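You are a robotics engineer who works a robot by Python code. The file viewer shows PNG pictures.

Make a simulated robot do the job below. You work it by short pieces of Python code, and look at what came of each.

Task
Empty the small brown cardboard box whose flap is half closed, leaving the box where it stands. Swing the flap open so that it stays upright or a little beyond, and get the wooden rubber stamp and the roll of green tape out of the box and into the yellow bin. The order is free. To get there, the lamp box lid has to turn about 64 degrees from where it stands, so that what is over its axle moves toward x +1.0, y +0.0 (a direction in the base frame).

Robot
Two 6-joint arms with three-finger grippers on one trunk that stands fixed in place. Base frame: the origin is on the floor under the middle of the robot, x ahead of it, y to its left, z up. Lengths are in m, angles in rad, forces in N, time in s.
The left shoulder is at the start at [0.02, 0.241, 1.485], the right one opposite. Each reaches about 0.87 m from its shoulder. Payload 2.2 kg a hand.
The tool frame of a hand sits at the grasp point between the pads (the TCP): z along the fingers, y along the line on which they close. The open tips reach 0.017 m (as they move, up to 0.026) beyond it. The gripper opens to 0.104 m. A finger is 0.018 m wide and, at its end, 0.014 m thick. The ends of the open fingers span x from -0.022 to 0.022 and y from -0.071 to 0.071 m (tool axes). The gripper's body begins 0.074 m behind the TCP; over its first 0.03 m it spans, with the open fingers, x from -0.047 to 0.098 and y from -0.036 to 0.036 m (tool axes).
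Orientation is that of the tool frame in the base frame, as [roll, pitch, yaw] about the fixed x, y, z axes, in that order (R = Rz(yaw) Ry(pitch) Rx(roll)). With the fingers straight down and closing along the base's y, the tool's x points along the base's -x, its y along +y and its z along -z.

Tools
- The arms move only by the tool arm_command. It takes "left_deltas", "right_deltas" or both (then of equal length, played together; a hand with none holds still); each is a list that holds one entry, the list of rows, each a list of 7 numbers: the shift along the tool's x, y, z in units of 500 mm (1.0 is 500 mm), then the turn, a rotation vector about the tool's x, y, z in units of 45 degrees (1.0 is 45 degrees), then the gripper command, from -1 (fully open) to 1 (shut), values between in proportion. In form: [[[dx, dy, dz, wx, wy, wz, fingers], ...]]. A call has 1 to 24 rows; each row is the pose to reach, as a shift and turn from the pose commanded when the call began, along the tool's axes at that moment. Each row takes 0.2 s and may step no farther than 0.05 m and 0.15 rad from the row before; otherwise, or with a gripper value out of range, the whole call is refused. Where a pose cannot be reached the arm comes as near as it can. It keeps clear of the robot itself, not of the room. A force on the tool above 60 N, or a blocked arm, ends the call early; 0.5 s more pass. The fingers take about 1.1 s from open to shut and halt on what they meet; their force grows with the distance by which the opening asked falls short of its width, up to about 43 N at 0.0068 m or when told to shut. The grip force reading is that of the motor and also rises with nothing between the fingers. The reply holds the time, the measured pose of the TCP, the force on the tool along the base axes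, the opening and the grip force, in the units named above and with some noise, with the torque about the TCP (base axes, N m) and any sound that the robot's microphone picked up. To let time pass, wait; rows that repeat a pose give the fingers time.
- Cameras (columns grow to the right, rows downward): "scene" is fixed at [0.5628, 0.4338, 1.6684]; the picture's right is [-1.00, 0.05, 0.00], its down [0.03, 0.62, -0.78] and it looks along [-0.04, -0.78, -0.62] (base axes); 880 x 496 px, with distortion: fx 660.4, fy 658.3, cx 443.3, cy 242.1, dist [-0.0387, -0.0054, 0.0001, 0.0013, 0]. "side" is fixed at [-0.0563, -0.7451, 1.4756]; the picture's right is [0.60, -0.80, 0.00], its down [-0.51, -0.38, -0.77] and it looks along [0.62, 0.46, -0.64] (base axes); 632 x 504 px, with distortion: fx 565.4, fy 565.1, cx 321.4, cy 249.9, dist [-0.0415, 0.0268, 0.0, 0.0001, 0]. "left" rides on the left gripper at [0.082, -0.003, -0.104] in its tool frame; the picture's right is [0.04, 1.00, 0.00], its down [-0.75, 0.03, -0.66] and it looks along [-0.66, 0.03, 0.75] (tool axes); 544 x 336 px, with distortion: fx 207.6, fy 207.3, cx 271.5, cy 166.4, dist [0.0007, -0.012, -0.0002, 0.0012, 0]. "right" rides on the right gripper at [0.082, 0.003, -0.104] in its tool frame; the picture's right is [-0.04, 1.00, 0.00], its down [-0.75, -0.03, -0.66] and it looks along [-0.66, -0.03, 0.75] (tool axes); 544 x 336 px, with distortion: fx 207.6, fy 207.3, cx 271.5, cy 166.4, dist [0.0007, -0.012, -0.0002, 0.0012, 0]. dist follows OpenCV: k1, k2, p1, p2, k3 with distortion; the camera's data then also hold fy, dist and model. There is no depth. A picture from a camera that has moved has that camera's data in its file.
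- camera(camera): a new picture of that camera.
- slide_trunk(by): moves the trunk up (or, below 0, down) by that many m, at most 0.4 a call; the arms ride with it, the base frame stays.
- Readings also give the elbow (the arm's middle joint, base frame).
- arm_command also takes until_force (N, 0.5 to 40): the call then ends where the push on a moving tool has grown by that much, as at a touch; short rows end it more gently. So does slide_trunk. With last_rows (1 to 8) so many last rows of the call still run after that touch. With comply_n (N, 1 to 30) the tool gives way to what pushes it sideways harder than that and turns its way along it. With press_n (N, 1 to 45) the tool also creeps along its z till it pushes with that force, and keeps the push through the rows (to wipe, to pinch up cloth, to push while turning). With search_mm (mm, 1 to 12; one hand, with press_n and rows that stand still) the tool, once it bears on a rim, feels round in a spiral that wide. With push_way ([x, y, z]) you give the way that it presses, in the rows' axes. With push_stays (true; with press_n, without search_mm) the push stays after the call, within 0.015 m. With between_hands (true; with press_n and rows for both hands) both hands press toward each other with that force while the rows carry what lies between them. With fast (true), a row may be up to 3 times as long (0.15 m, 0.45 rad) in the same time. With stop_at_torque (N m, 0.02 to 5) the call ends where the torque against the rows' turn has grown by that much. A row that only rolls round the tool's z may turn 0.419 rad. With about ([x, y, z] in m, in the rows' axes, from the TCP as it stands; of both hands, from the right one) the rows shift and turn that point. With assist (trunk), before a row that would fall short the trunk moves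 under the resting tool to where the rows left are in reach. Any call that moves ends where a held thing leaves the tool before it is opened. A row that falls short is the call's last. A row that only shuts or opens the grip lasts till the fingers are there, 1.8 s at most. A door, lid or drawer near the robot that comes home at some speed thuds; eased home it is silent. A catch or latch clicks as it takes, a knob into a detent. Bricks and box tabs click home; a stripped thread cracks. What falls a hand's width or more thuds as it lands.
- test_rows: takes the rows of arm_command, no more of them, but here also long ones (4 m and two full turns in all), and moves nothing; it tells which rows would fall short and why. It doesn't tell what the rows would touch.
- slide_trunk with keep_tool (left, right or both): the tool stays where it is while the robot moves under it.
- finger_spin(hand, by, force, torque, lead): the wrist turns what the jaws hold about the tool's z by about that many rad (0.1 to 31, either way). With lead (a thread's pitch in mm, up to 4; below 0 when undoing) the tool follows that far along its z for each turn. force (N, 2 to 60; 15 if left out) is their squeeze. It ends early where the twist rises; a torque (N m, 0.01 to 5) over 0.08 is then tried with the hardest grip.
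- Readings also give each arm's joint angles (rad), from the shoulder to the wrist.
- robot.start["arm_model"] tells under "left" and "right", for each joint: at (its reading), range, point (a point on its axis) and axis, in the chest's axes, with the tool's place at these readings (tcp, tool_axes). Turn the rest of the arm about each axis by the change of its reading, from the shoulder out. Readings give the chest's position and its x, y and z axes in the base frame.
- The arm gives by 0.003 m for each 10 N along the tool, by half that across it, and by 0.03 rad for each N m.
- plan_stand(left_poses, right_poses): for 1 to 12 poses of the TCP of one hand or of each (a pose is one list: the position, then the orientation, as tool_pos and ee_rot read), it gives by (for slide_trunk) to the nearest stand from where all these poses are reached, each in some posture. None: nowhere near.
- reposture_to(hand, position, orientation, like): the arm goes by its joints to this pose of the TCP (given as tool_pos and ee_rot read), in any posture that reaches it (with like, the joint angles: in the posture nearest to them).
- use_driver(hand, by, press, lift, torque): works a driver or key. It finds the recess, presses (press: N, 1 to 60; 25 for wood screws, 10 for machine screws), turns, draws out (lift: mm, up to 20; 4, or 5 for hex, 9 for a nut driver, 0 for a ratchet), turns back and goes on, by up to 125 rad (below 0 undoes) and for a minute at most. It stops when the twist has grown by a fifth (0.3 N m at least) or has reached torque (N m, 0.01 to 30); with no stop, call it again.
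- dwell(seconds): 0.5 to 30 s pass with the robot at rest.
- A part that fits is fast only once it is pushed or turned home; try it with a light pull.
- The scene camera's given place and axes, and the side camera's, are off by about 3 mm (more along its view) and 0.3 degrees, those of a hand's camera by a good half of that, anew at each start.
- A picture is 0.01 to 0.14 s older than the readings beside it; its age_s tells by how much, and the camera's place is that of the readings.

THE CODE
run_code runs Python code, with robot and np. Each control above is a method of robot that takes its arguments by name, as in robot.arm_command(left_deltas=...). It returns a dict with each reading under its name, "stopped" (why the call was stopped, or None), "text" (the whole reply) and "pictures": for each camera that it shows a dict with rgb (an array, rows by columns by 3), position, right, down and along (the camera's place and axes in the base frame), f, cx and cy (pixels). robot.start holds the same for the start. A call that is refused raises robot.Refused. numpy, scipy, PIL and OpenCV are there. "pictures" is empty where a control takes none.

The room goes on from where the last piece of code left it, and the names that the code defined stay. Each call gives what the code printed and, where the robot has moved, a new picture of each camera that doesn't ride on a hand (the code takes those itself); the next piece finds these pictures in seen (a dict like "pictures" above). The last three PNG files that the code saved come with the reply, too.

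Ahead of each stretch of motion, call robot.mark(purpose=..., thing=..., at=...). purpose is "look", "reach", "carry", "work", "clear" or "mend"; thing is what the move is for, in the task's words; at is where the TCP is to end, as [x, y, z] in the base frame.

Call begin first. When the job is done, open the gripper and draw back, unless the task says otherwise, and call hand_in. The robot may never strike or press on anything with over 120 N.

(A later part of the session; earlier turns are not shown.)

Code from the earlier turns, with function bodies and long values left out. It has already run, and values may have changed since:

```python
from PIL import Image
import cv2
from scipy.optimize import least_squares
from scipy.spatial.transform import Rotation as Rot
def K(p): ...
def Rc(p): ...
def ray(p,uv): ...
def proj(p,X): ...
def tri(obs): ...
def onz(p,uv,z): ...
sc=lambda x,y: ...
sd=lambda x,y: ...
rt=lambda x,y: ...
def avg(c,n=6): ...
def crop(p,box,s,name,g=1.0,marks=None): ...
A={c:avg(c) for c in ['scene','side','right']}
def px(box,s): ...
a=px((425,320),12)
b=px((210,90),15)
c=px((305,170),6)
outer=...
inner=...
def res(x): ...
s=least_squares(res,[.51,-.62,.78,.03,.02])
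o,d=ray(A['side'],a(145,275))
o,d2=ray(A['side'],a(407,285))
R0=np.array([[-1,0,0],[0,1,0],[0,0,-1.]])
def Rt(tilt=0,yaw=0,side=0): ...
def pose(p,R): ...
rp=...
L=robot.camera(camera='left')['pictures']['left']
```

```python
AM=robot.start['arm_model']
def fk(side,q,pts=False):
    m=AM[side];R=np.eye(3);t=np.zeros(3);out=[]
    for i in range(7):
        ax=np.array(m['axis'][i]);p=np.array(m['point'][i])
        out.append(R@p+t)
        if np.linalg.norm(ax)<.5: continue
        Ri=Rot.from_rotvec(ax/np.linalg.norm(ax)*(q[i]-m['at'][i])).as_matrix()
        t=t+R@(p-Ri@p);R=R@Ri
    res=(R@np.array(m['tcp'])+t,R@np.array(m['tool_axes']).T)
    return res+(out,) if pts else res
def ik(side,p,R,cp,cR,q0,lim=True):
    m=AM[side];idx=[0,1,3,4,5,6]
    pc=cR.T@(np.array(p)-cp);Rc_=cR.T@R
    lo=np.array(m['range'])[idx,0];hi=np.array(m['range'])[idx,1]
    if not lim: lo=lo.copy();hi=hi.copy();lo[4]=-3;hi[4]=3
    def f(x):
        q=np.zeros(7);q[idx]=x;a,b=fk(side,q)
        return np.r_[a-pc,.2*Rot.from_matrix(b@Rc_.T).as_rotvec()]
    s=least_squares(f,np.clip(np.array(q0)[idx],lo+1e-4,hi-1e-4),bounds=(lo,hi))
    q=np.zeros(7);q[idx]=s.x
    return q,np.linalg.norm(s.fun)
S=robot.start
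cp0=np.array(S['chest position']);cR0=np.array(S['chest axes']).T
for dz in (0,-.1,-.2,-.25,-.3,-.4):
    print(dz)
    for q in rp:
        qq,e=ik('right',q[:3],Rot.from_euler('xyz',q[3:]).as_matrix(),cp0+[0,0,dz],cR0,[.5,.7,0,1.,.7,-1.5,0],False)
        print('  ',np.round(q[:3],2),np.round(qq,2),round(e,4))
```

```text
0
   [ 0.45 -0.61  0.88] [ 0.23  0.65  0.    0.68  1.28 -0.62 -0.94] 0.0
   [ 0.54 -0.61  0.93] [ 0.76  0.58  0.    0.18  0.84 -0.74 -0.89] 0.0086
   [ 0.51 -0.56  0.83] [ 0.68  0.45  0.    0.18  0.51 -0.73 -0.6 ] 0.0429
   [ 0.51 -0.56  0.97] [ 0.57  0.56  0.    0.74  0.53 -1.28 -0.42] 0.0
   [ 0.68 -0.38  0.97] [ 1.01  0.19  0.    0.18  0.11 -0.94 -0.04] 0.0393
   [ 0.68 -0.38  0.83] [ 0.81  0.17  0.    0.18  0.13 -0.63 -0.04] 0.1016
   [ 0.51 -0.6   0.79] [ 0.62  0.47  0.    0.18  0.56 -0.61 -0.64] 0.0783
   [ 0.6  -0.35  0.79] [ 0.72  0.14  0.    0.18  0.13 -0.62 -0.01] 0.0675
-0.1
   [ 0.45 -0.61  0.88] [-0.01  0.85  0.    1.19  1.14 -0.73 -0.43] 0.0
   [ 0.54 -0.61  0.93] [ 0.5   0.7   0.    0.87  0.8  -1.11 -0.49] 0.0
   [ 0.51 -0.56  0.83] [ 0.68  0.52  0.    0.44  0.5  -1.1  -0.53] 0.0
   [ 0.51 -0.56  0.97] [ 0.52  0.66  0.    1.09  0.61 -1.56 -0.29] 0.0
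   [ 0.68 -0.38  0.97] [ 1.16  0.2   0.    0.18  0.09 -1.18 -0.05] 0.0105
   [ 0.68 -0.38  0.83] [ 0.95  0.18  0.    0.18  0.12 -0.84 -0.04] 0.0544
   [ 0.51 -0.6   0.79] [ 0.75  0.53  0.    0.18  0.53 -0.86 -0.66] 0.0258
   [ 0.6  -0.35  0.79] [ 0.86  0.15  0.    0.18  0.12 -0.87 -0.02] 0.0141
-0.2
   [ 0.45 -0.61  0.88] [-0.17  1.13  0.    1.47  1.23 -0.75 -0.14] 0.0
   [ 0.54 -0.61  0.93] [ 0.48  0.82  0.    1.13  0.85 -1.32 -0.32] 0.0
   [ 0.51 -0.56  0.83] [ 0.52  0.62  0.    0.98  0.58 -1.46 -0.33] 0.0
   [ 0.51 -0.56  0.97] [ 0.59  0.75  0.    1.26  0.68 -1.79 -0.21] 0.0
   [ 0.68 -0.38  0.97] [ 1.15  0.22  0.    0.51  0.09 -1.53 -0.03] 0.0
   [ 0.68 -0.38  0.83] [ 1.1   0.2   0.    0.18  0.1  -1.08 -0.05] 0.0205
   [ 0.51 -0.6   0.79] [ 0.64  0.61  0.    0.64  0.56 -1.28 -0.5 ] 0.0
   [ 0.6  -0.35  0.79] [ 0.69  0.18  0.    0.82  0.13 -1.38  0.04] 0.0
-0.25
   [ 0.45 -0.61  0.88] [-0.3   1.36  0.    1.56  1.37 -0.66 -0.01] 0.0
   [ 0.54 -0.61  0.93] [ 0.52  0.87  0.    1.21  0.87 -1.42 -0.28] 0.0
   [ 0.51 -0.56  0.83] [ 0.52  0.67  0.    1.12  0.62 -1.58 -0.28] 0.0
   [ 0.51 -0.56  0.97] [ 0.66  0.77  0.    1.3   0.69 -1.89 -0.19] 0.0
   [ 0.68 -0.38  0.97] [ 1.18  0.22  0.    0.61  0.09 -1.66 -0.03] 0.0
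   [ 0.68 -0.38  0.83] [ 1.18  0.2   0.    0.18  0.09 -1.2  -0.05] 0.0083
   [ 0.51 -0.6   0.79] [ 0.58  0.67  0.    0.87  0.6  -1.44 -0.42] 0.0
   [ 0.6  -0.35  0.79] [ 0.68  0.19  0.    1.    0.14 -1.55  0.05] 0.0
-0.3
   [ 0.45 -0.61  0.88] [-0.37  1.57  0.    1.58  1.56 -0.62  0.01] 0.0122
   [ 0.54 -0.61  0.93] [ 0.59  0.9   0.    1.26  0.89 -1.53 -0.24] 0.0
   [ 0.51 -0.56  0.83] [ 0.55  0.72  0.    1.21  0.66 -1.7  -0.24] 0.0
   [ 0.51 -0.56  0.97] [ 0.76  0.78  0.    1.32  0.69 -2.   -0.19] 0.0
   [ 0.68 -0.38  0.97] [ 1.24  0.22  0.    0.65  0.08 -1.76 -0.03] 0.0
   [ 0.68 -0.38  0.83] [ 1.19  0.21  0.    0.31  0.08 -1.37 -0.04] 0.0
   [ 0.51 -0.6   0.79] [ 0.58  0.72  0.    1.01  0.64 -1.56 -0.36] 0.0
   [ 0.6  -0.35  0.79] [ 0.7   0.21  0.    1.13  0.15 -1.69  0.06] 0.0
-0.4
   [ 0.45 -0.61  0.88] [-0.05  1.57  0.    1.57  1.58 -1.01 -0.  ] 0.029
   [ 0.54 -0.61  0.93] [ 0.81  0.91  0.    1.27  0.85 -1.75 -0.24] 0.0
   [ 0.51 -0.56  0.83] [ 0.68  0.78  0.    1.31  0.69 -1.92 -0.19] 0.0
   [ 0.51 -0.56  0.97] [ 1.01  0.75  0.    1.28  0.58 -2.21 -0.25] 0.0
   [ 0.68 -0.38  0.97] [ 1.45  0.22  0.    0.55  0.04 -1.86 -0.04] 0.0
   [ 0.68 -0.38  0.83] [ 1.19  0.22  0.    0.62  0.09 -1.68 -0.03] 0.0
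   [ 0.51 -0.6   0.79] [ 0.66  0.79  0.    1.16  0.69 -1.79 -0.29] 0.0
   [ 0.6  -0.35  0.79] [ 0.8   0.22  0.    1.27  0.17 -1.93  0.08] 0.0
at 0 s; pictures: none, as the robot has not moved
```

```python
from scipy.spatial.transform import Slerp
cmd={'right':(np.array(S['right_tool_pos']),Rot.from_euler('xyz',S['right_ee_rot']).as_matrix()),'left':(np.array(S['left_tool_pos']),Rot.from_euler('xyz',S['left_ee_rot']).as_matrix())}
def g_of(w): return float(np.clip(1-2*w/.104,-1,1))
def row(side,p,R,g):
    p0,R_=cmd[side]
    return [float(v) for v in np.r_[R_.T@(np.array(p)-p0)/.5,Rot.from_matrix(R_.T@R).as_rotvec()/(np.pi/4),g]]
for q in rp:
    r=robot.test_rows(right_deltas=[[row('right',q[:3],Rot.from_euler('xyz',q[3:]).as_matrix(),-1)]])
    print(np.round(q[:3],2),r['text'])
for t,s_ in ((8,0),(15,0),(20,0),(8,-10),(15,-10),(15,-20)):
    print(t,s_,[robot.plan_stand(right_poses=[pose(p,Rt(t,0,s_))])['text'] for p in ([.509,-.56,.83],[.509,-.56,.97],[.507,-.596,.79])])
for z in (1.005,1.05,1.1,1.15,1.2,1.25):
    print(z,robot.test_rows(left_deltas=[[row('left',[.5,.2413,z],R0,-1)]])['text'])
```

```text
[ 0.45 -0.61  0.88] every row is in reach
[ 0.54 -0.61  0.93] right hand would fall short: row 1 (row 1: the arm is stretched; short by 0.011 m and 0.017 rad; the last pose is in reach with the trunk moved by -0.15 m; with assist the robot looks for a place from which the rows are in reach)
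[ 0.51 -0.56  0.83] right hand would fall short: row 1 (row 1: the arm is stretched; short by 0.062 m and 0.017 rad; the last pose is in reach with the trunk moved by -0.2 m; with assist the robot looks for a place from which the rows are in reach)
[ 0.51 -0.56  0.97] every row is in reach
[ 0.68 -0.38  0.97] right hand would fall short: row 1 (row 1: the arm is stretched; short by 0.065 m and 0.035 rad; the last pose is in reach with the trunk moved by -0.15 m; with assist the robot looks for a place from which the rows are in reach)
[ 0.68 -0.38  0.83] right hand would fall short: row 1 (row 1: the arm is stretched; short by 0.15 m and 0.052 rad; the last pose is in reach with the trunk moved by -0.25 m; with assist the robot looks for a place from which the rows are in reach)
[ 0.51 -0.6   0.79] right hand would fall short: row 1 (row 1: the arm is stretched; short by 0.11 m and 0.035 rad; the last pose is in reach with the trunk moved by -0.25 m; with assist the robot looks for a place from which the rows are in reach)
[ 0.6  -0.35  0.79] right hand would fall short: row 1 (row 1: the arm is stretched; short by 0.102 m and 0.035 rad; the last pose is in reach with the trunk moved by -0.25 m; with assist the robot looks for a place from which the rows are in reach)
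8 0 ['by: -0.4', 'by: -0.4', 'by: -0.5']
15 0 ['by: -0.4', 'by: -0.3', 'by: -0.5']
20 0 ['by: -0.3', 'by: -0.2', 'by: -0.4']
8 -10 ['by: -0.4', 'by: -0.3', 'by: -0.4']
15 -10 ['by: -0.3', 'by: -0.2', 'by: -0.4']
15 -20 ['by: -0.3', 'by: -0.2', 'by: -0.4']
1.005 every row is in reach
1.05 every row is in reach
1.1 left hand would fall short: row 1 (row 1: joint 5 at its end (1 is at the shoulder); short by 0.013 m and 0.0 rad; the last pose is in reach with the trunk moved by 0.05 m; with assist the robot looks for a place from which the rows are in reach)
1.15 left hand would fall short: row 1 (row 1: joint 5 at its end (1 is at the shoulder); short by 0.062 m and 0.0 rad; no clear posture reaches the last pose from here; it does with the tool turned by [0.192, -0.192, 0.0] rad about the base axes; with assist the robot looks for a place from which the rows are in reach)
1.2 left hand would fall short: row 1 (row 1: joint 5 at its end (1 is at the shoulder); short by 0.114 m and 0.0 rad; no clear posture reaches the last pose from here; it does with the tool turned by [0.0, -0.524, 0.0] rad about the base axes; with assist the robot looks for a place from which the rows are in reach)
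1.25 left hand would fall short: row 1 (row 1: joint 5 at its end (1 is at the shoulder); short by 0.163 m and 0.0 rad; no clear posture reaches the last pose from here; it does with the tool turned by [-0.367, -0.367, 0.0] rad about the base axes; with assist the robot looks for a place from which the rows are in reach)
at 0 s; pictures: scene, side
```

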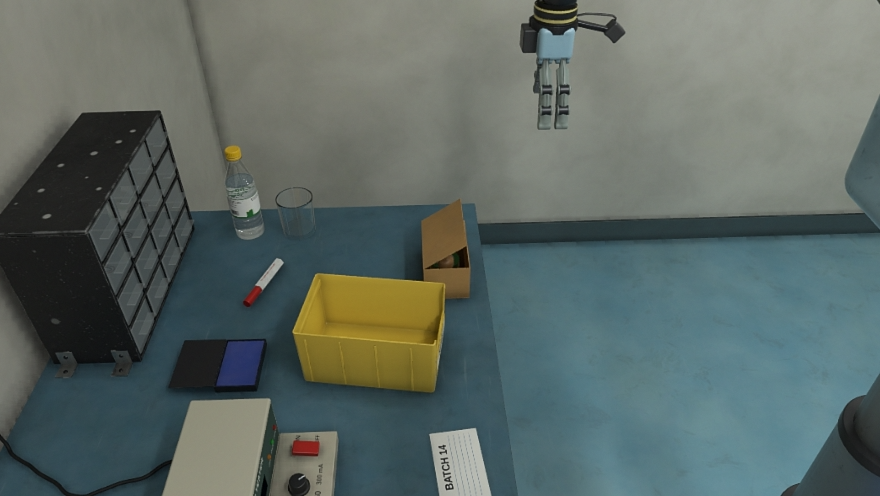

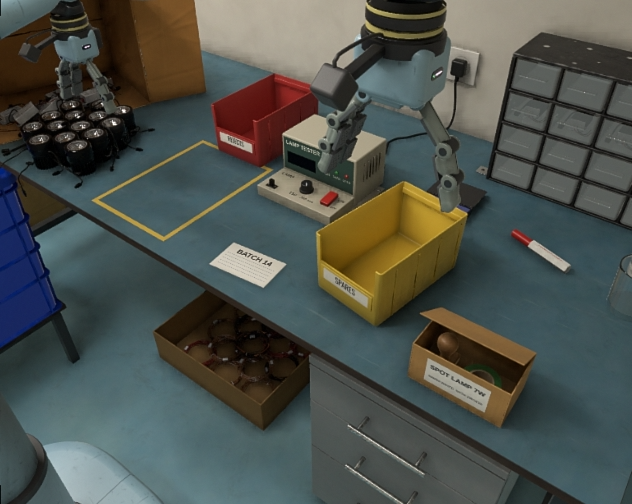

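```python
import re,time
def need(side,p,R):
    t=robot.test_rows(**{side+'_deltas':[[row(side,p,R,-1)]]})['text']
    if 'every row' in t: return 0
    m=re.search(r'trunk moved by (-?[\d.]+)',t)
    return float(m.group(1)) if m else None
t0=time.time()
for wz in (1.25,1.0,0.8):
    out=[]
    for wx in np.arange(.3,.95,.04):
        R=Rt(60); p=np.array([wx,-.241,wz])+.212*R[:,2]
        out.append((round(float(wx),2),need('right',p,R)))
    print(wz,out,time.time()-t0)
```

```text
1.25 [(0.3, 0), (0.34, 0), (0.38, 0), (0.42, 0), (0.46, 0), (0.5, 0), (0.54, 0), (0.58, 0), (0.62, 0), (0.66, -0.1), (0.7, None), (0.74, None), (0.78, None), (0.82, None), (0.86, None), (0.9, None), (0.94, None)] 4.0504796504974365
1.0 [(0.3, 0), (0.34, 0), (0.38, 0), (0.42, 0), (0.46, 0), (0.5, -0.1), (0.54, -0.15), (0.58, -0.25), (0.62, -0.3), (0.66, -0.4), (0.7, -0.4), (0.74, -0.5), (0.78, None), (0.82, None), (0.86, None), (0.9, None), (0.94, None)] 8.250336408615112
0.8 [(0.3, -0.15), (0.34, -0.2), (0.38, -0.2), (0.42, -0.25), (0.46, -0.25), (0.5, -0.3), (0.54, -0.35), (0.58, -0.4), (0.62, -0.45), (0.66, -0.5), (0.7, -0.6), (0.74, -0.65), (0.78, -0.65), (0.82, None), (0.86, None), (0.9, None), (0.94, None)] 13.620264053344727
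at 0 s; pictures: scene, side
```

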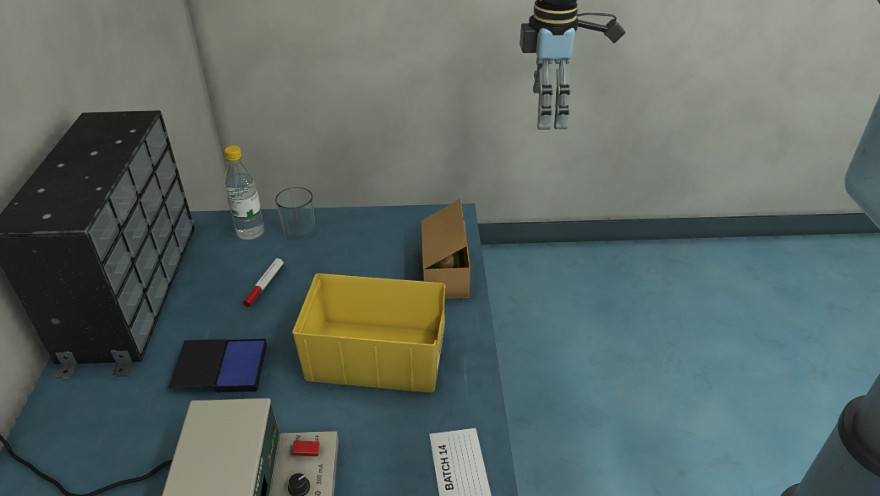

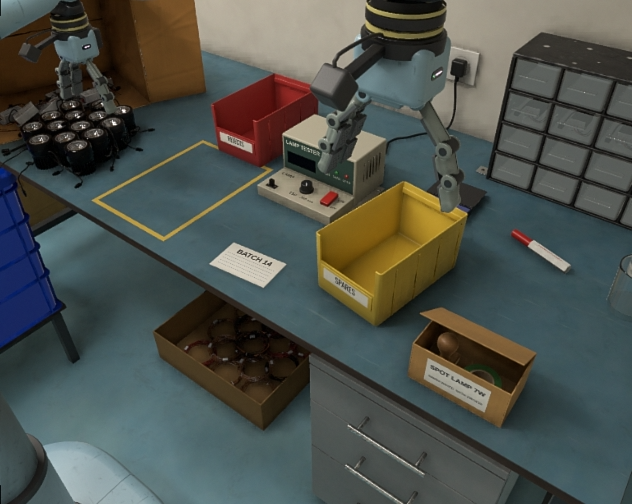

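```python
from scipy.interpolate import PchipInterpolator,CubicSpline
last=S
def sync(r):
    global last; last=r
    for s in ('left','right'):
        cmd[s]=(np.array(r[s+'_tool_pos']),Rot.from_euler('xyz',r[s+'_ee_rot']).as_matrix())
def show(r):
    sync(r); print('stopped',r['stopped'],'t',r['time'])
    for k in ('right_tool_pos','right_ee_rot','right_contact_force','right_torque','right_gripper_width','right_grasp_force','right_joint angles','right_elbow','left_tool_pos','chest position'): print('  ',k,r[k])
    for l in r['text'].split('\n'):
        if 'sound' in l.lower() or 'short' in l.lower() or 'heard' in l.lower(): print(l)
def path(side,wps,n,g0,ease=True):
    p0,R_=cmd[side]
    V=np.array([np.r_[p0,0,0,0,g0]]+[np.r_[p,Rot.from_matrix(R@R_.T).as_rotvec(),g] for p,R,g in wps])
    d=np.r_[0,np.cumsum(np.maximum(np.linalg.norm(np.diff(V[:,:3],axis=0),axis=1),.3*np.linalg.norm(np.diff(V[:,3:6],axis=0),axis=1))+1e-5)]
    f=PchipInterpolator(d,V);u=np.arange(1,n+1)/n
    if ease: u=.3*u+.7*(u*u*(3-2*u))
    return [(v[:3],Rot.from_rotvec(v[3:6]).as_matrix()@R_,float(np.clip(v[6],-1,1))) for v in f(u*d[-1])]
def rows(side,ps):
    prev=cmd[side];ms=mr=0
    for p,R,g in ps:
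        ms=max(ms,np.linalg.norm(p-prev[0]));mr=max(mr,Rot.from_matrix(R@prev[1].T).magnitude());prev=(p,R)
    print(side,'rows',len(ps),'max step',round(ms,4),round(mr,3))
    return [[row(side,*q) for q in ps]]
H=np.array([.5545,-.59,.840]);tipc=np.array([-.021,.010,.024])
RF=Rt(28,-25,-6)
def tcp_tip(x,z,y=-.59,R=RF): return np.array([x,y,z])-R@tipc
def arc(phi,rho): return tcp_tip(H[0]-rho*np.cos(np.radians(phi)),H[2]+rho*np.sin(np.radians(phi)))
pre=tcp_tip(.450,.90)
chk=[(pre,RF),(arc(23,.08),RF),(arc(60,.082),RF),(arc(100,.086),RF),([.509,-.56,.89],Rt(10)),([.509,-.56,.83],Rt(10)),([.509,-.56,.97],Rt(10)),([.57,-.45,.98],Rt(10)),([.66,-.378,.96],Rt(10,-9)),([.66,-.378,.83],Rt(10,-9)),([.507,-.596,.79],Rt(10)),([.58,-.34,.94],Rt(10,-9)),([.58,-.34,.79],Rt(10,-9))]
for bow in (0,.03):
    for p,R in chk:
        qq,e=ik('right',p,R,cp0+[bow,0,-.25],cR0,[.5,.7,0,1.,.7,-1.5,0],False);print(bow,np.round(p,3),np.round(qq,2),round(e,4))
    print(ik('left',[.55,.2413,.90],Rt(25),cp0+[bow,0,-.25],cR0,S['left_joint angles'],False))
pr=path('right',[(pre+[0,0,.25],RF,1)],8,-1);pl=path('left',[([.55,.2413,1.15],Rt(25),-1)],8,-1)
print(robot.test_rows(right_deltas=rows('right',pr),left_deltas=rows('left',pl))['text'])
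```

```text
0 [ 0.419 -0.585  0.912] [-0.3   1.44  0.    1.85  0.91 -1.05  0.87] 0.0
0 [ 0.45  -0.585  0.884] [-0.    1.04  0.    1.71  0.7  -1.28  0.57] 0.0
0 [ 0.483 -0.585  0.923] [ 0.2   0.96  0.    1.66  0.66 -1.43  0.47] 0.0
0 [ 0.539 -0.585  0.937] [ 0.46  0.77  0.    1.46  0.48 -1.51  0.29] 0.0
0 [ 0.509 -0.56   0.89 ] [ 0.53  0.74  0.    1.26  0.7  -1.68 -0.21] 0.0
0 [ 0.509 -0.56   0.83 ] [ 0.49  0.69  0.    1.15  0.65 -1.55 -0.26] 0.0
0 [ 0.509 -0.56   0.97 ] [ 0.63  0.79  0.    1.34  0.73 -1.86 -0.17] 0.0
0 [ 0.57 -0.45  0.98] [ 0.78  0.49  0.    1.34  0.43 -1.97 -0.12] 0.0
0 [ 0.66  -0.378  0.96 ] [ 1.02  0.23  0.    0.9   0.13 -1.75  0.  ] 0.0
0 [ 0.66  -0.378  0.83 ] [ 0.96  0.21  0.    0.61  0.12 -1.4  -0.02] 0.0
0 [ 0.507 -0.596  0.79 ] [ 0.55  0.68  0.    0.91  0.64 -1.41 -0.4 ] 0.0
0 [ 0.58 -0.34  0.94] [ 0.71  0.22  0.    1.43  0.18 -1.97  0.11] 0.0
0 [ 0.58 -0.34  0.79] [ 0.57  0.19  0.    1.18  0.15 -1.58  0.08] 0.0
(array([ 0.4099,  0.0023,  0.    ,  1.7803,  0.0025, -1.7528,  0.0005]), np.float64(5.265603239125068e-11))
0.03 [ 0.419 -0.585  0.912] [-0.43  1.57  0.    1.89  0.92 -1.    1.01] 0.0187
0.03 [ 0.45  -0.585  0.884] [-0.21  1.24  0.    1.8   0.8  -1.13  0.75] 0.0
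0.03 [ 0.483 -0.585  0.923] [ 0.03  1.13  0.    1.76  0.78 -1.33  0.61] 0.0
0.03 [ 0.539 -0.585  0.937] [ 0.33  0.87  0.    1.58  0.58 -1.5   0.38] 0.0
0.03 [ 0.509 -0.56   0.89 ] [ 0.4   0.83  0.    1.39  0.81 -1.67 -0.13] 0.0
0.03 [ 0.509 -0.56   0.83 ] [ 0.36  0.76  0.    1.29  0.75 -1.55 -0.19] 0.0
0.03 [ 0.509 -0.56   0.97 ] [ 0.5   0.9   0.    1.47  0.87 -1.83 -0.09] 0.0
0.03 [ 0.57 -0.45  0.98] [ 0.69  0.55  0.    1.48  0.52 -2.01 -0.05] 0.0
0.03 [ 0.66  -0.378  0.96 ] [ 0.9   0.26  0.    1.12  0.17 -1.86  0.03] 0.0
0.03 [ 0.66  -0.378  0.83 ] [ 0.8   0.23  0.    0.9   0.16 -1.54  0.01] 0.0
0.03 [ 0.507 -0.596  0.79 ] [ 0.4   0.75  0.    1.07  0.73 -1.43 -0.33] 0.0
0.03 [ 0.58 -0.34  0.94] [ 0.63  0.25  0.    1.57  0.22 -2.03  0.14] 0.0
0.03 [ 0.58 -0.34  0.79] [ 0.47  0.21  0.    1.34  0.17 -1.64  0.11] 0.0
(array([ 0.3351,  0.0027,  0.    ,  1.8971,  0.0028, -1.7948,  0.0009]), np.float64(4.918222457585638e-09))
right rows 8 max step 0.0161 0.107
left rows 8 max step 0.0255 0.072
right hand would fall short: row 2, 3, 4, 5, 6, 7, 8 (row 2: the arm can't take that pose from this posture; short by 0.011 m and 0.07 rad; another posture of the arm reaches the last pose; with assist the robot looks for a place from which the rows are in reach)
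at 0 s; pictures: scene, side
```

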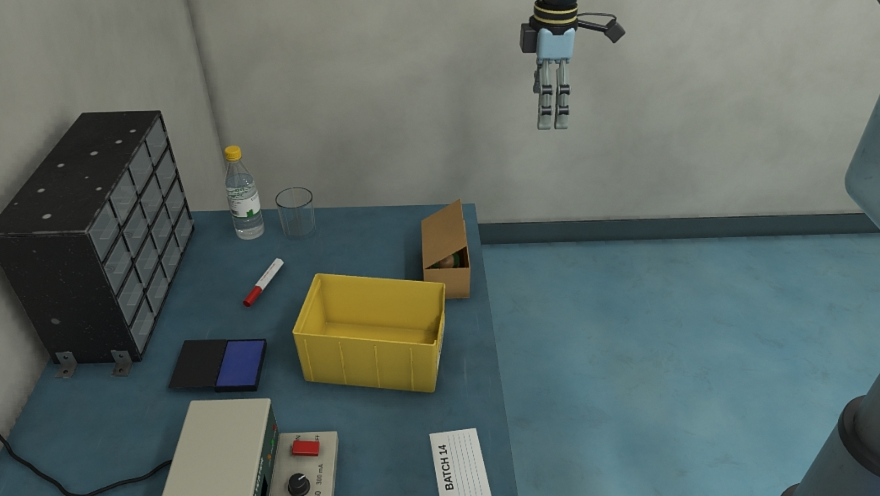

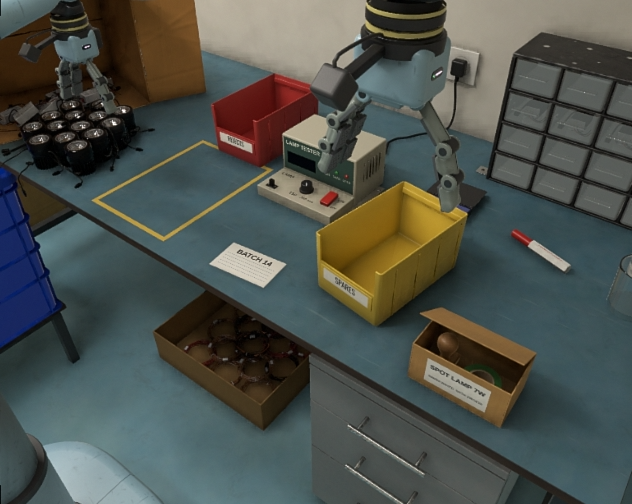

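```python
up=np.array([0,0,.25])
for tl,yw,sd_ in ((28,-25,-6),(25,-25,-12),(25,-15,-18),(28,-30,-12),(25,0,-22)):
    RF=Rt(tl,yw,sd_)
    def tcp_tip(x,z,y=-.59): return np.array([x,y,z])-RF@tipc
    pre=tcp_tip(.452,.895)
    print((tl,yw,sd_),RF[:,2],[np.round(ik('right',pre,RF,cp0+[bow,0,-.25],cR0,[.5,.7,0,1.,.7,-1.5,0])[0],2) for bow in (0,.03)])
    pr=path('right',[(pre+up,RF,1)],8,-1)
    rest=[(arc(23,.08),RF),(arc(60,.082),RF),(arc(100,.086),RF)]+chk[4:]
    print(robot.test_rows(right_deltas=[[row('right',*q) for q in pr]+[row('right',np.array(p)+up,R,1) for p,R in rest]])['text'])
```

```text
(28, -25, -6) [ 0.3865 -0.2821 -0.8781] [array([-0.25,  1.36,  0.  ,  1.83,  0.87, -1.1 ,  0.81]), array([-0.44,  1.57,  0.  ,  1.88,  0.92, -0.97,  1.02])]
right hand would fall short: row 2, 3, 4, 5, 6, 7 (row 2: the arm can't take that pose from this posture; short by 0.012 m and 0.07 rad; another posture of the arm reaches the last pose; with assist the robot looks for a place from which the rows are in reach)
(25, -25, -12) [ 0.3034 -0.3494 -0.8865] [array([-0.05,  1.15,  0.  ,  1.82,  0.72, -1.4 ,  0.65]), array([-0.42,  1.57,  0.  ,  1.91,  0.9 , -1.07,  0.99])]
right hand would fall short: row 13, 15, 16, 17, 18, 19, 20 (row 13: joint 1, 4 at its end (1 is at the shoulder); short by 0.041 m and 0.0 rad; another posture of the arm reaches the last pose; with assist the robot looks for a place from which the rows are in reach)
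(25, -15, -18) [ 0.3357 -0.3799 -0.8619] [array([-0.1 ,  1.18,  0.  ,  1.84,  0.69, -1.34,  0.5 ]), array([-0.44,  1.57,  0.  ,  1.92,  0.83, -1.06,  0.84])]
every row is in reach
(28, -30, -12) [ 0.3148 -0.3937 -0.8637] [array([-0.06,  1.12,  0.  ,  1.85,  0.63, -1.42,  0.74]), array([-0.36,  1.46,  0.  ,  1.94,  0.79, -1.17,  1.05])]
every row is in reach
(25, 0, -22) [ 0.4226 -0.3395 -0.8403] [array([-0.31,  1.42,  0.  ,  1.85,  0.79, -1.03,  0.42]), array([-0.46,  1.57,  0.  ,  1.9 ,  0.79, -0.98,  0.6 ])]
right hand would fall short: row 3, 4, 5, 6 (row 3: the arm can't take that pose from this posture; short by 0.015 m and 0.087 rad; another posture of the arm reaches the last pose; with assist the robot looks for a place from which the rows are in reach)
at 0 s; pictures: scene, side
```

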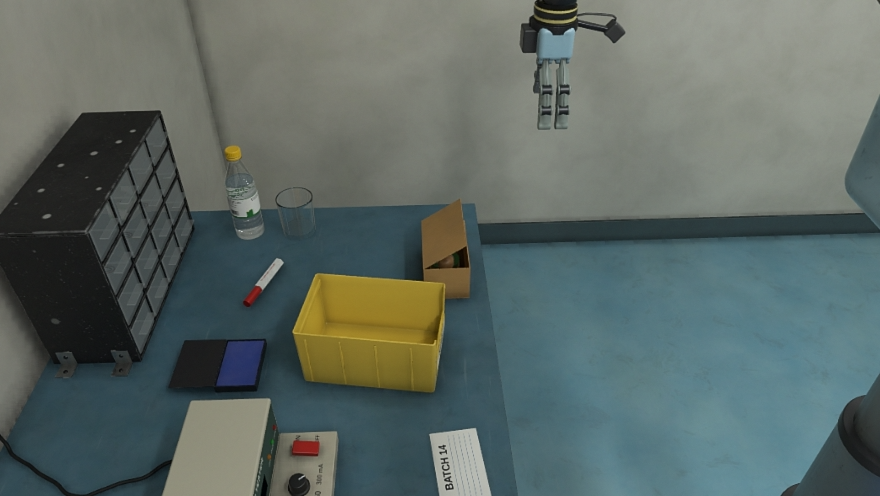

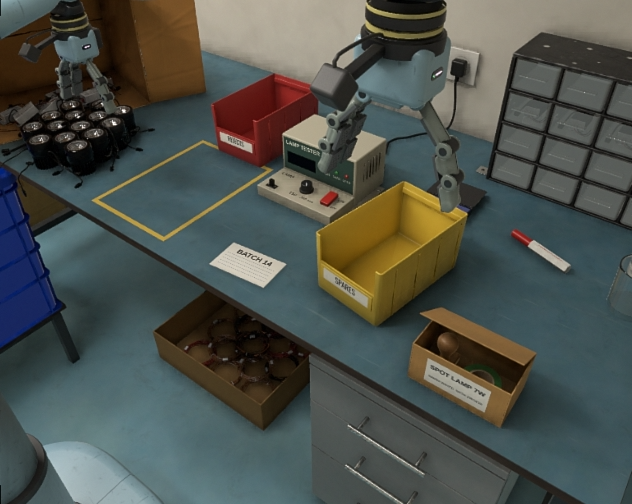

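```python
up=np.array([0,0,.22]);RF=Rt(27,-15,-18)
pre=tcp_tip(.450,.895)
pr=path('right',[(pre+up,RF,1)],8,-1);pl=path('left',[([.54,.2413,1.13],Rt(22),-1)],8,-1)
rest=[(arc(23,.08),RF),(arc(60,.082),RF),(arc(100,.086),RF)]+chk[4:]
t=robot.test_rows(right_deltas=[[row('right',*q) for q in pr]+[row('right',np.array(p)+up,R,1) for p,R in rest]])['text'];print(t)
t2=robot.test_rows(right_deltas=rows('right',pr),left_deltas=rows('left',pl))['text'];print(t2)
if 'every row' in t and 'every row' in t2:
    robot.mark(purpose='reach',thing='flap of the cardboard box',at=[float(v) for v in arc(23,.08)])
    r=robot.arm_command(right_deltas=rows('right',pr),left_deltas=rows('left',pl));show(r)
    if r['stopped'] is None and np.linalg.norm(cmd['right'][0]-pre-up)<.005 and r['right_joint angles'][1]<1.5:
        r=robot.slide_trunk(by=-.22);show(r)
        print(pre)
        p=robot.camera(camera='right')['pictures']['right'];crop(p,(0,0,544,336),2,'a.png',.8)
```

```text
every row is in reach
right rows 8 max step 0.0189 0.098
left rows 8 max step 0.0218 0.064
every row is in reach
right rows 8 max step 0.0189 0.098
left rows 8 max step 0.0218 0.064
stopped None t 2.0
   right_tool_pos [0.4211, -0.5884, 1.1294]
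   right_ee_rot [-2.794, 0.446, 3.036]
   right_contact_force [-0.6, 0.0, 0.2]
   right_torque [-0.02, -0.03, 0.01]
   right_gripper_width 0.0002
   right_grasp_force 32.6
   right_joint angles [-0.152, 1.131, 0.0, 1.824, 0.609, -1.258, 0.506]
   right_elbow [0.0281, -0.5529, 1.3374]
   left_tool_pos [0.5403, 0.2414, 1.1298]
   chest position [0.0005, -0.0011, 1.4864]
stopped None t 5.3
   right_tool_pos [0.4195, -0.5879, 0.9108]
   right_ee_rot [-2.793, 0.449, 3.035]
   right_contact_force [0.8, 0.1, 0.2]
   right_torque [0.01, 0.0, 0.02]
   right_gripper_width 0.0002
   right_grasp_force 32.9
   right_joint angles [-0.192, 1.208, 0.0, 1.852, 0.641, -1.211, 0.578]
   right_elbow [0.0325, -0.562, 1.1395]
   left_tool_pos [0.5406, 0.2423, 0.9112]
   chest position [0.0085, 0.0009, 1.2642]
[ 0.4199 -0.588   0.9094]
at 5 s; pictures: scene, side, a.png
```

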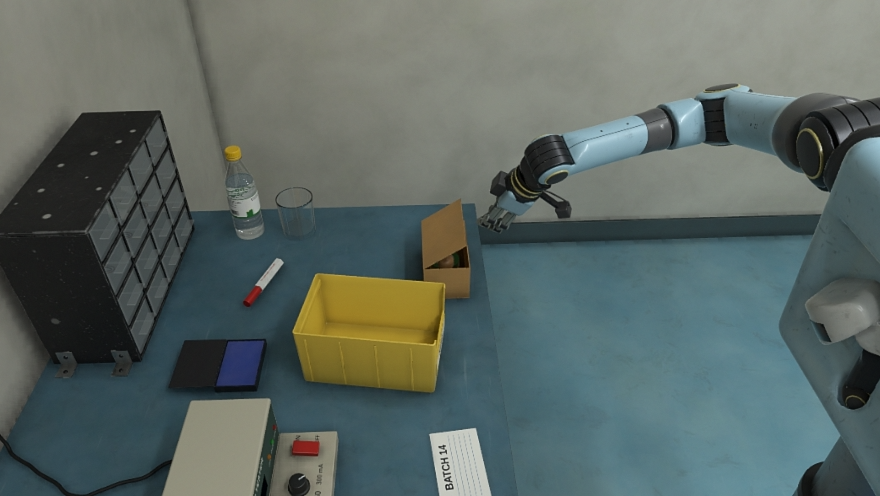

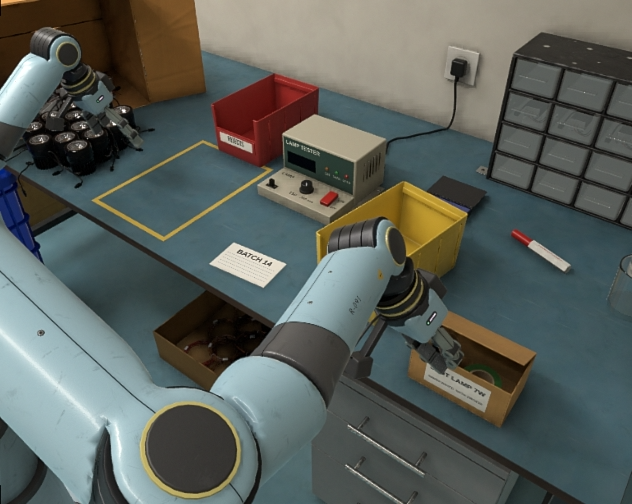

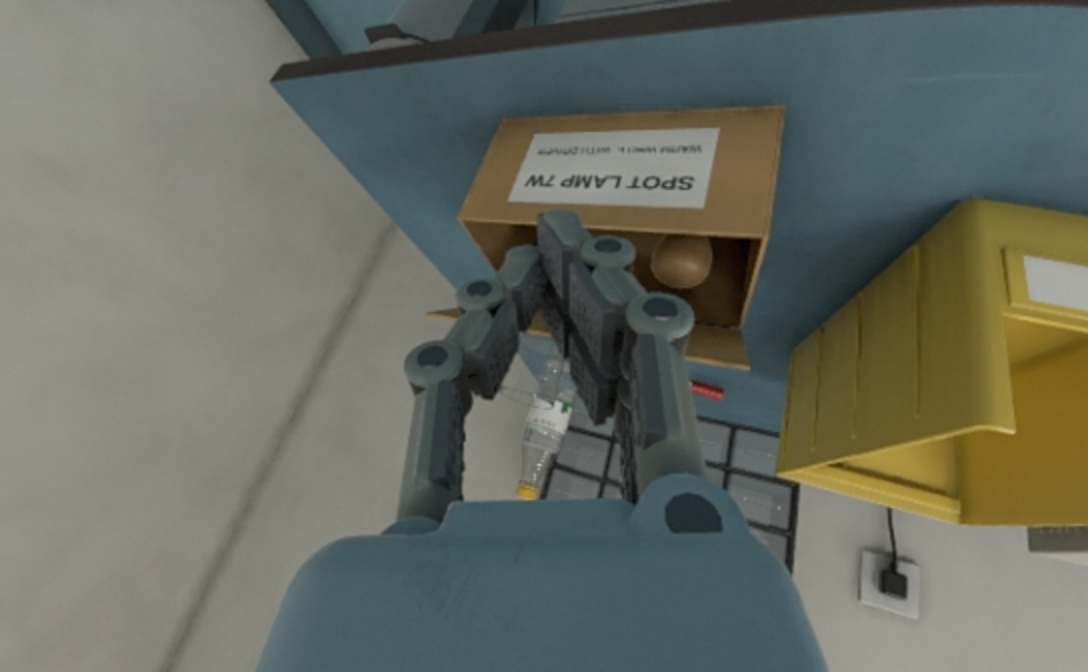

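```python
def flap(th,L=.098):
    return [[.555-L*np.cos(np.radians(th)),y,.8405+L*np.sin(np.radians(th))] for y in (-.5222,-.6768)]
boxp=[[x,y,z] for x in (.465,.555) for y in (-.5225,-.6765) for z in (.76,.84)]
def hand(ptsl): return [cmd['right'][0]+cmd['right'][1]@np.array(q) for q in ptsl]
B={c:avg(c,4) for c in ['scene','side','right']}
m=np.array(boxp+flap(33.8)+[[.5092,-.5599,.8248]]+hand([tipc,[.022,0,.024],[.022,.014,.024]]))
crop(B['scene'],(400,170,560,310),6,'a.png',.7,m)
crop(B['side'],(390,295,550,435),6,'b.png',.7,m)
crop(B['right'],(200,40,410,200),5,'c.png',.7,m)
```

```text
at 5 s; pictures: a.png, b.png, c.png
```

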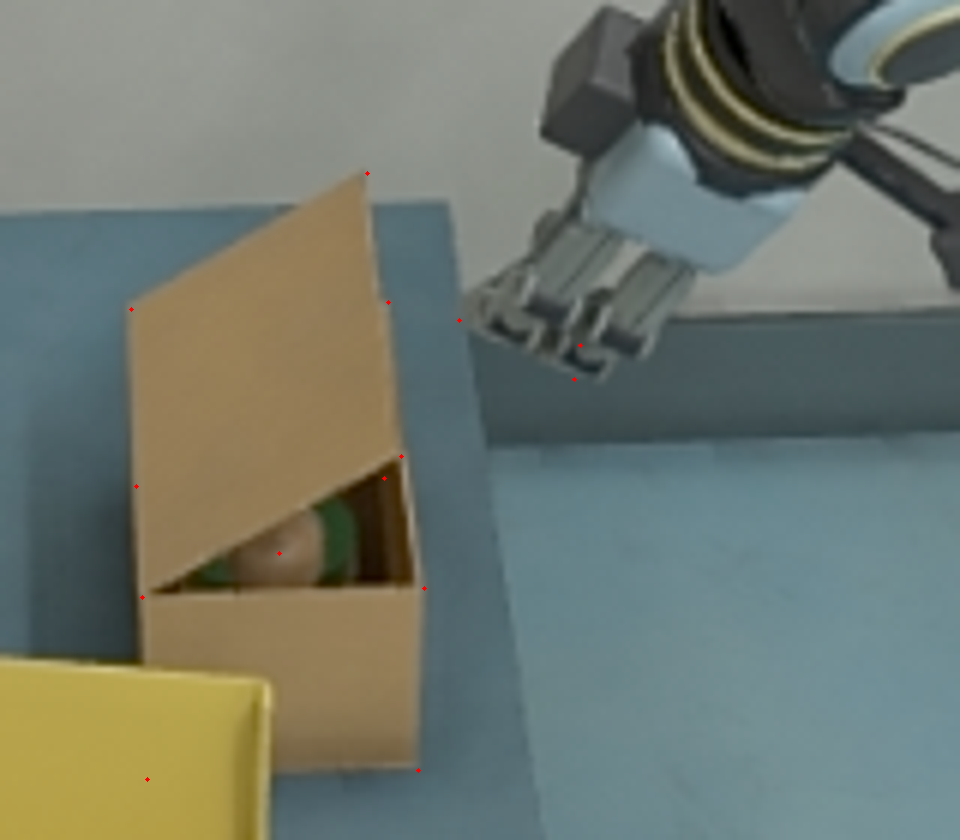

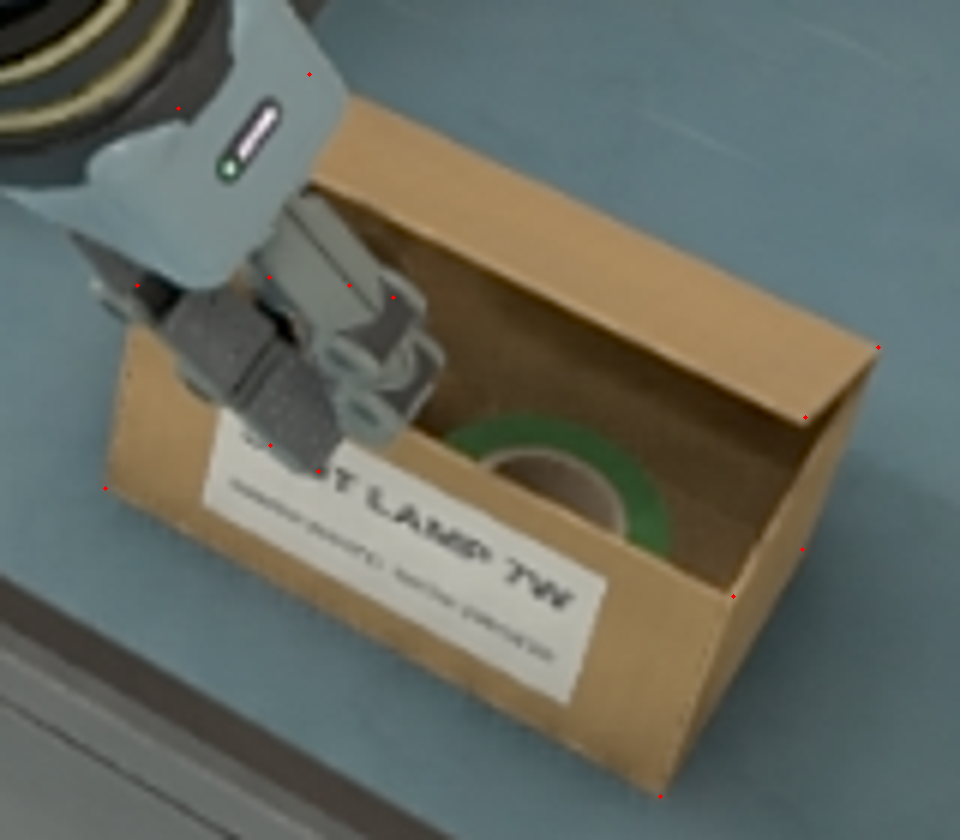

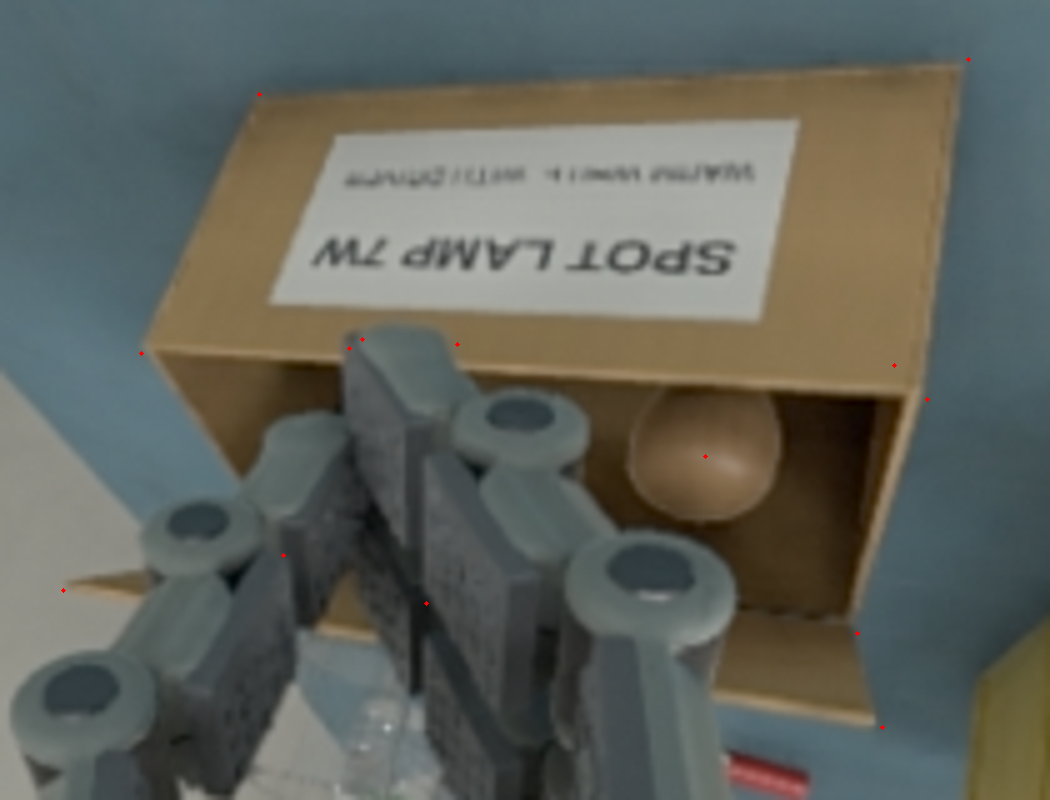

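```python
H=np.array([.555,-.59,.839])
robot.mark(purpose='work',thing='flap of the cardboard box',at=[float(v) for v in arc(100,.086)])
wp=[(tcp_tip(.466,.878),RF,1),(arc(27,.081),RF,1)]+[(arc(f,.081+(f-27)/73*.005),RF,1) for f in (35,44,53)]
pr=path('right',wp,14,1,ease=False)
t=robot.test_rows(right_deltas=rows('right',pr))['text'];print(t)
if 'every row' in t:
    r=robot.arm_command(right_deltas=rows('right',pr),until_force=4);show(r)
    B={c:avg(c,3) for c in ['scene','side','right']}
    m=np.array(boxp+flap(55)+[[.5092,-.5599,.8248]]+hand([tipc]))
    crop(B['scene'],(400,170,560,310),6,'a.png',.7,m)
    crop(B['side'],(390,280,550,435),6,'b.png',.7,m)
    crop(B['right'],(0,0,544,336),2,'c.png',.7,m)
```

```text
right rows 14 max step 0.0067 0.001
every row is in reach
right rows 14 max step 0.0067 0.001
stopped None t 9.1
   right_tool_pos [0.4752, -0.5885, 0.9174]
   right_ee_rot [-2.793, 0.449, 3.037]
   right_contact_force [0.6, 1.0, 0.5]
   right_torque [-0.02, 0.01, 0.0]
   right_gripper_width 0.0002
   right_grasp_force 32.9
   right_joint angles [0.14, 0.913, 0.0, 1.691, 0.492, -1.398, 0.279]
   right_elbow [0.0786, -0.5125, 1.058]
   left_tool_pos [0.5407, 0.2421, 0.9108]
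   chest position [0.0086, 0.0007, 1.2643]
at 9 s; pictures: scene, side, a.png, b.png, c.png
```

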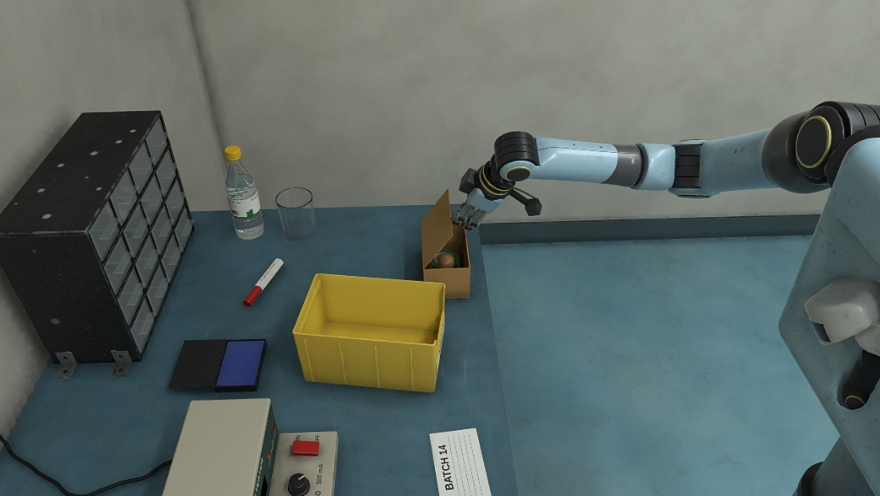

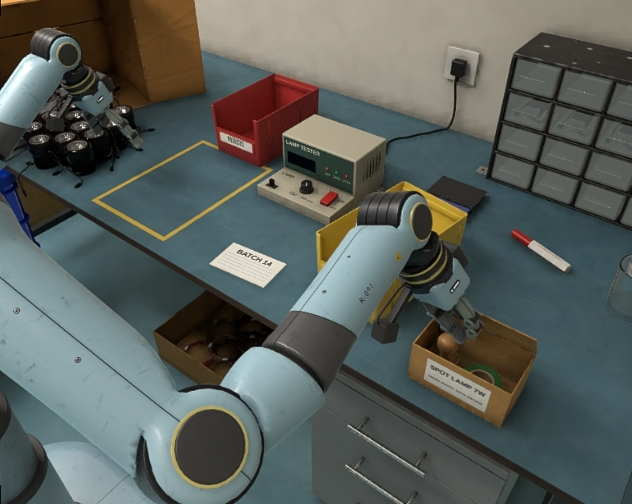

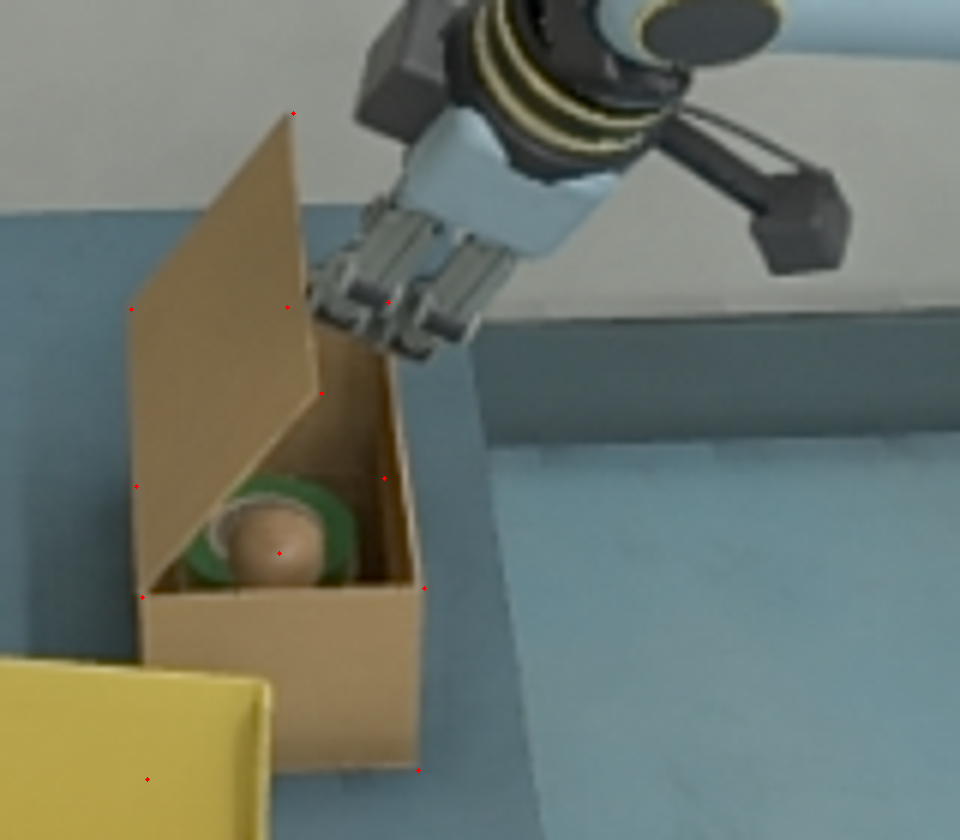

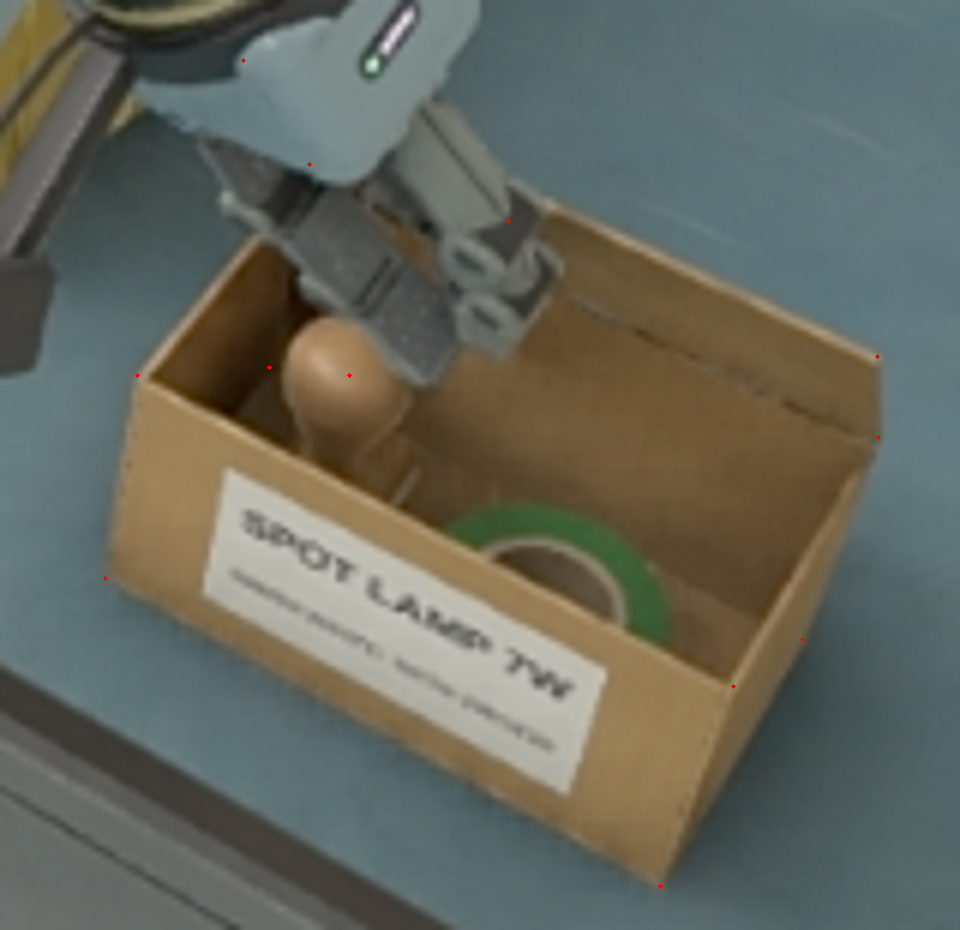

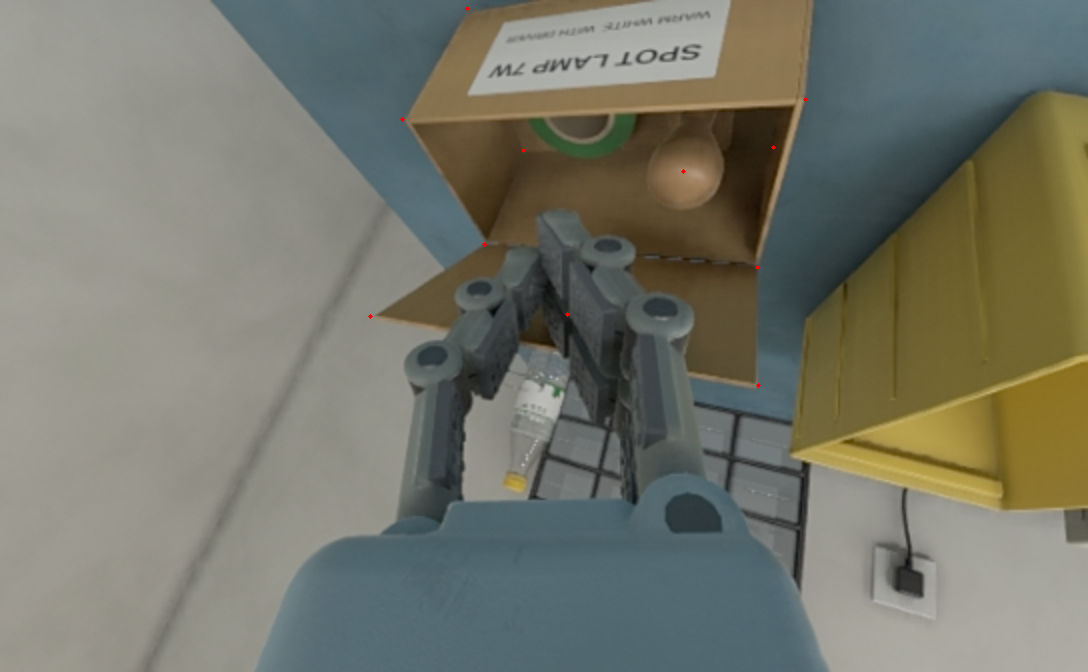

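```python
wp=[(arc(f,.081+(f-27)/73*.005),RF,1) for f in (62,71,80,89,98)]
pr=path('right',wp,14,1,ease=False)
r=robot.arm_command(right_deltas=rows('right',pr),until_force=4);show(r)
B={c:avg(c,3) for c in ['scene','side','right']}
ring=[[.5098+R_*np.cos(a_),-.6212+R_*np.sin(a_),.7802] for R_ in (.0315,.0192) for a_ in np.arange(12)*np.pi/6]
m=np.array(boxp+flap(100)+[[.5092,-.5599,.8248]]+ring)
crop(B['scene'],(380,160,540,310),6,'a.png',.7,m)
crop(B['side'],(390,250,590,435),5,'b.png',.7,m)
crop(B['right'],(100,0,444,220),3,'c.png',.7,m)
```

```text
right rows 14 max step 0.0049 0.002
stopped None t 12.5
   right_tool_pos [0.539, -0.5874, 0.9387]
   right_ee_rot [-2.793, 0.449, 3.037]
   right_contact_force [0.5, -0.7, -0.6]
   right_torque [0.02, -0.04, 0.01]
   right_gripper_width 0.0002
   right_grasp_force 32.4
   right_joint angles [0.421, 0.728, 0.0, 1.489, 0.337, -1.475, 0.084]
   right_elbow [0.154, -0.4698, 1.0389]
   left_tool_pos [0.5407, 0.2422, 0.9108]
   chest position [0.0086, 0.0008, 1.2643]
at 12 s; pictures: scene, side, a.png, b.png, c.png
```

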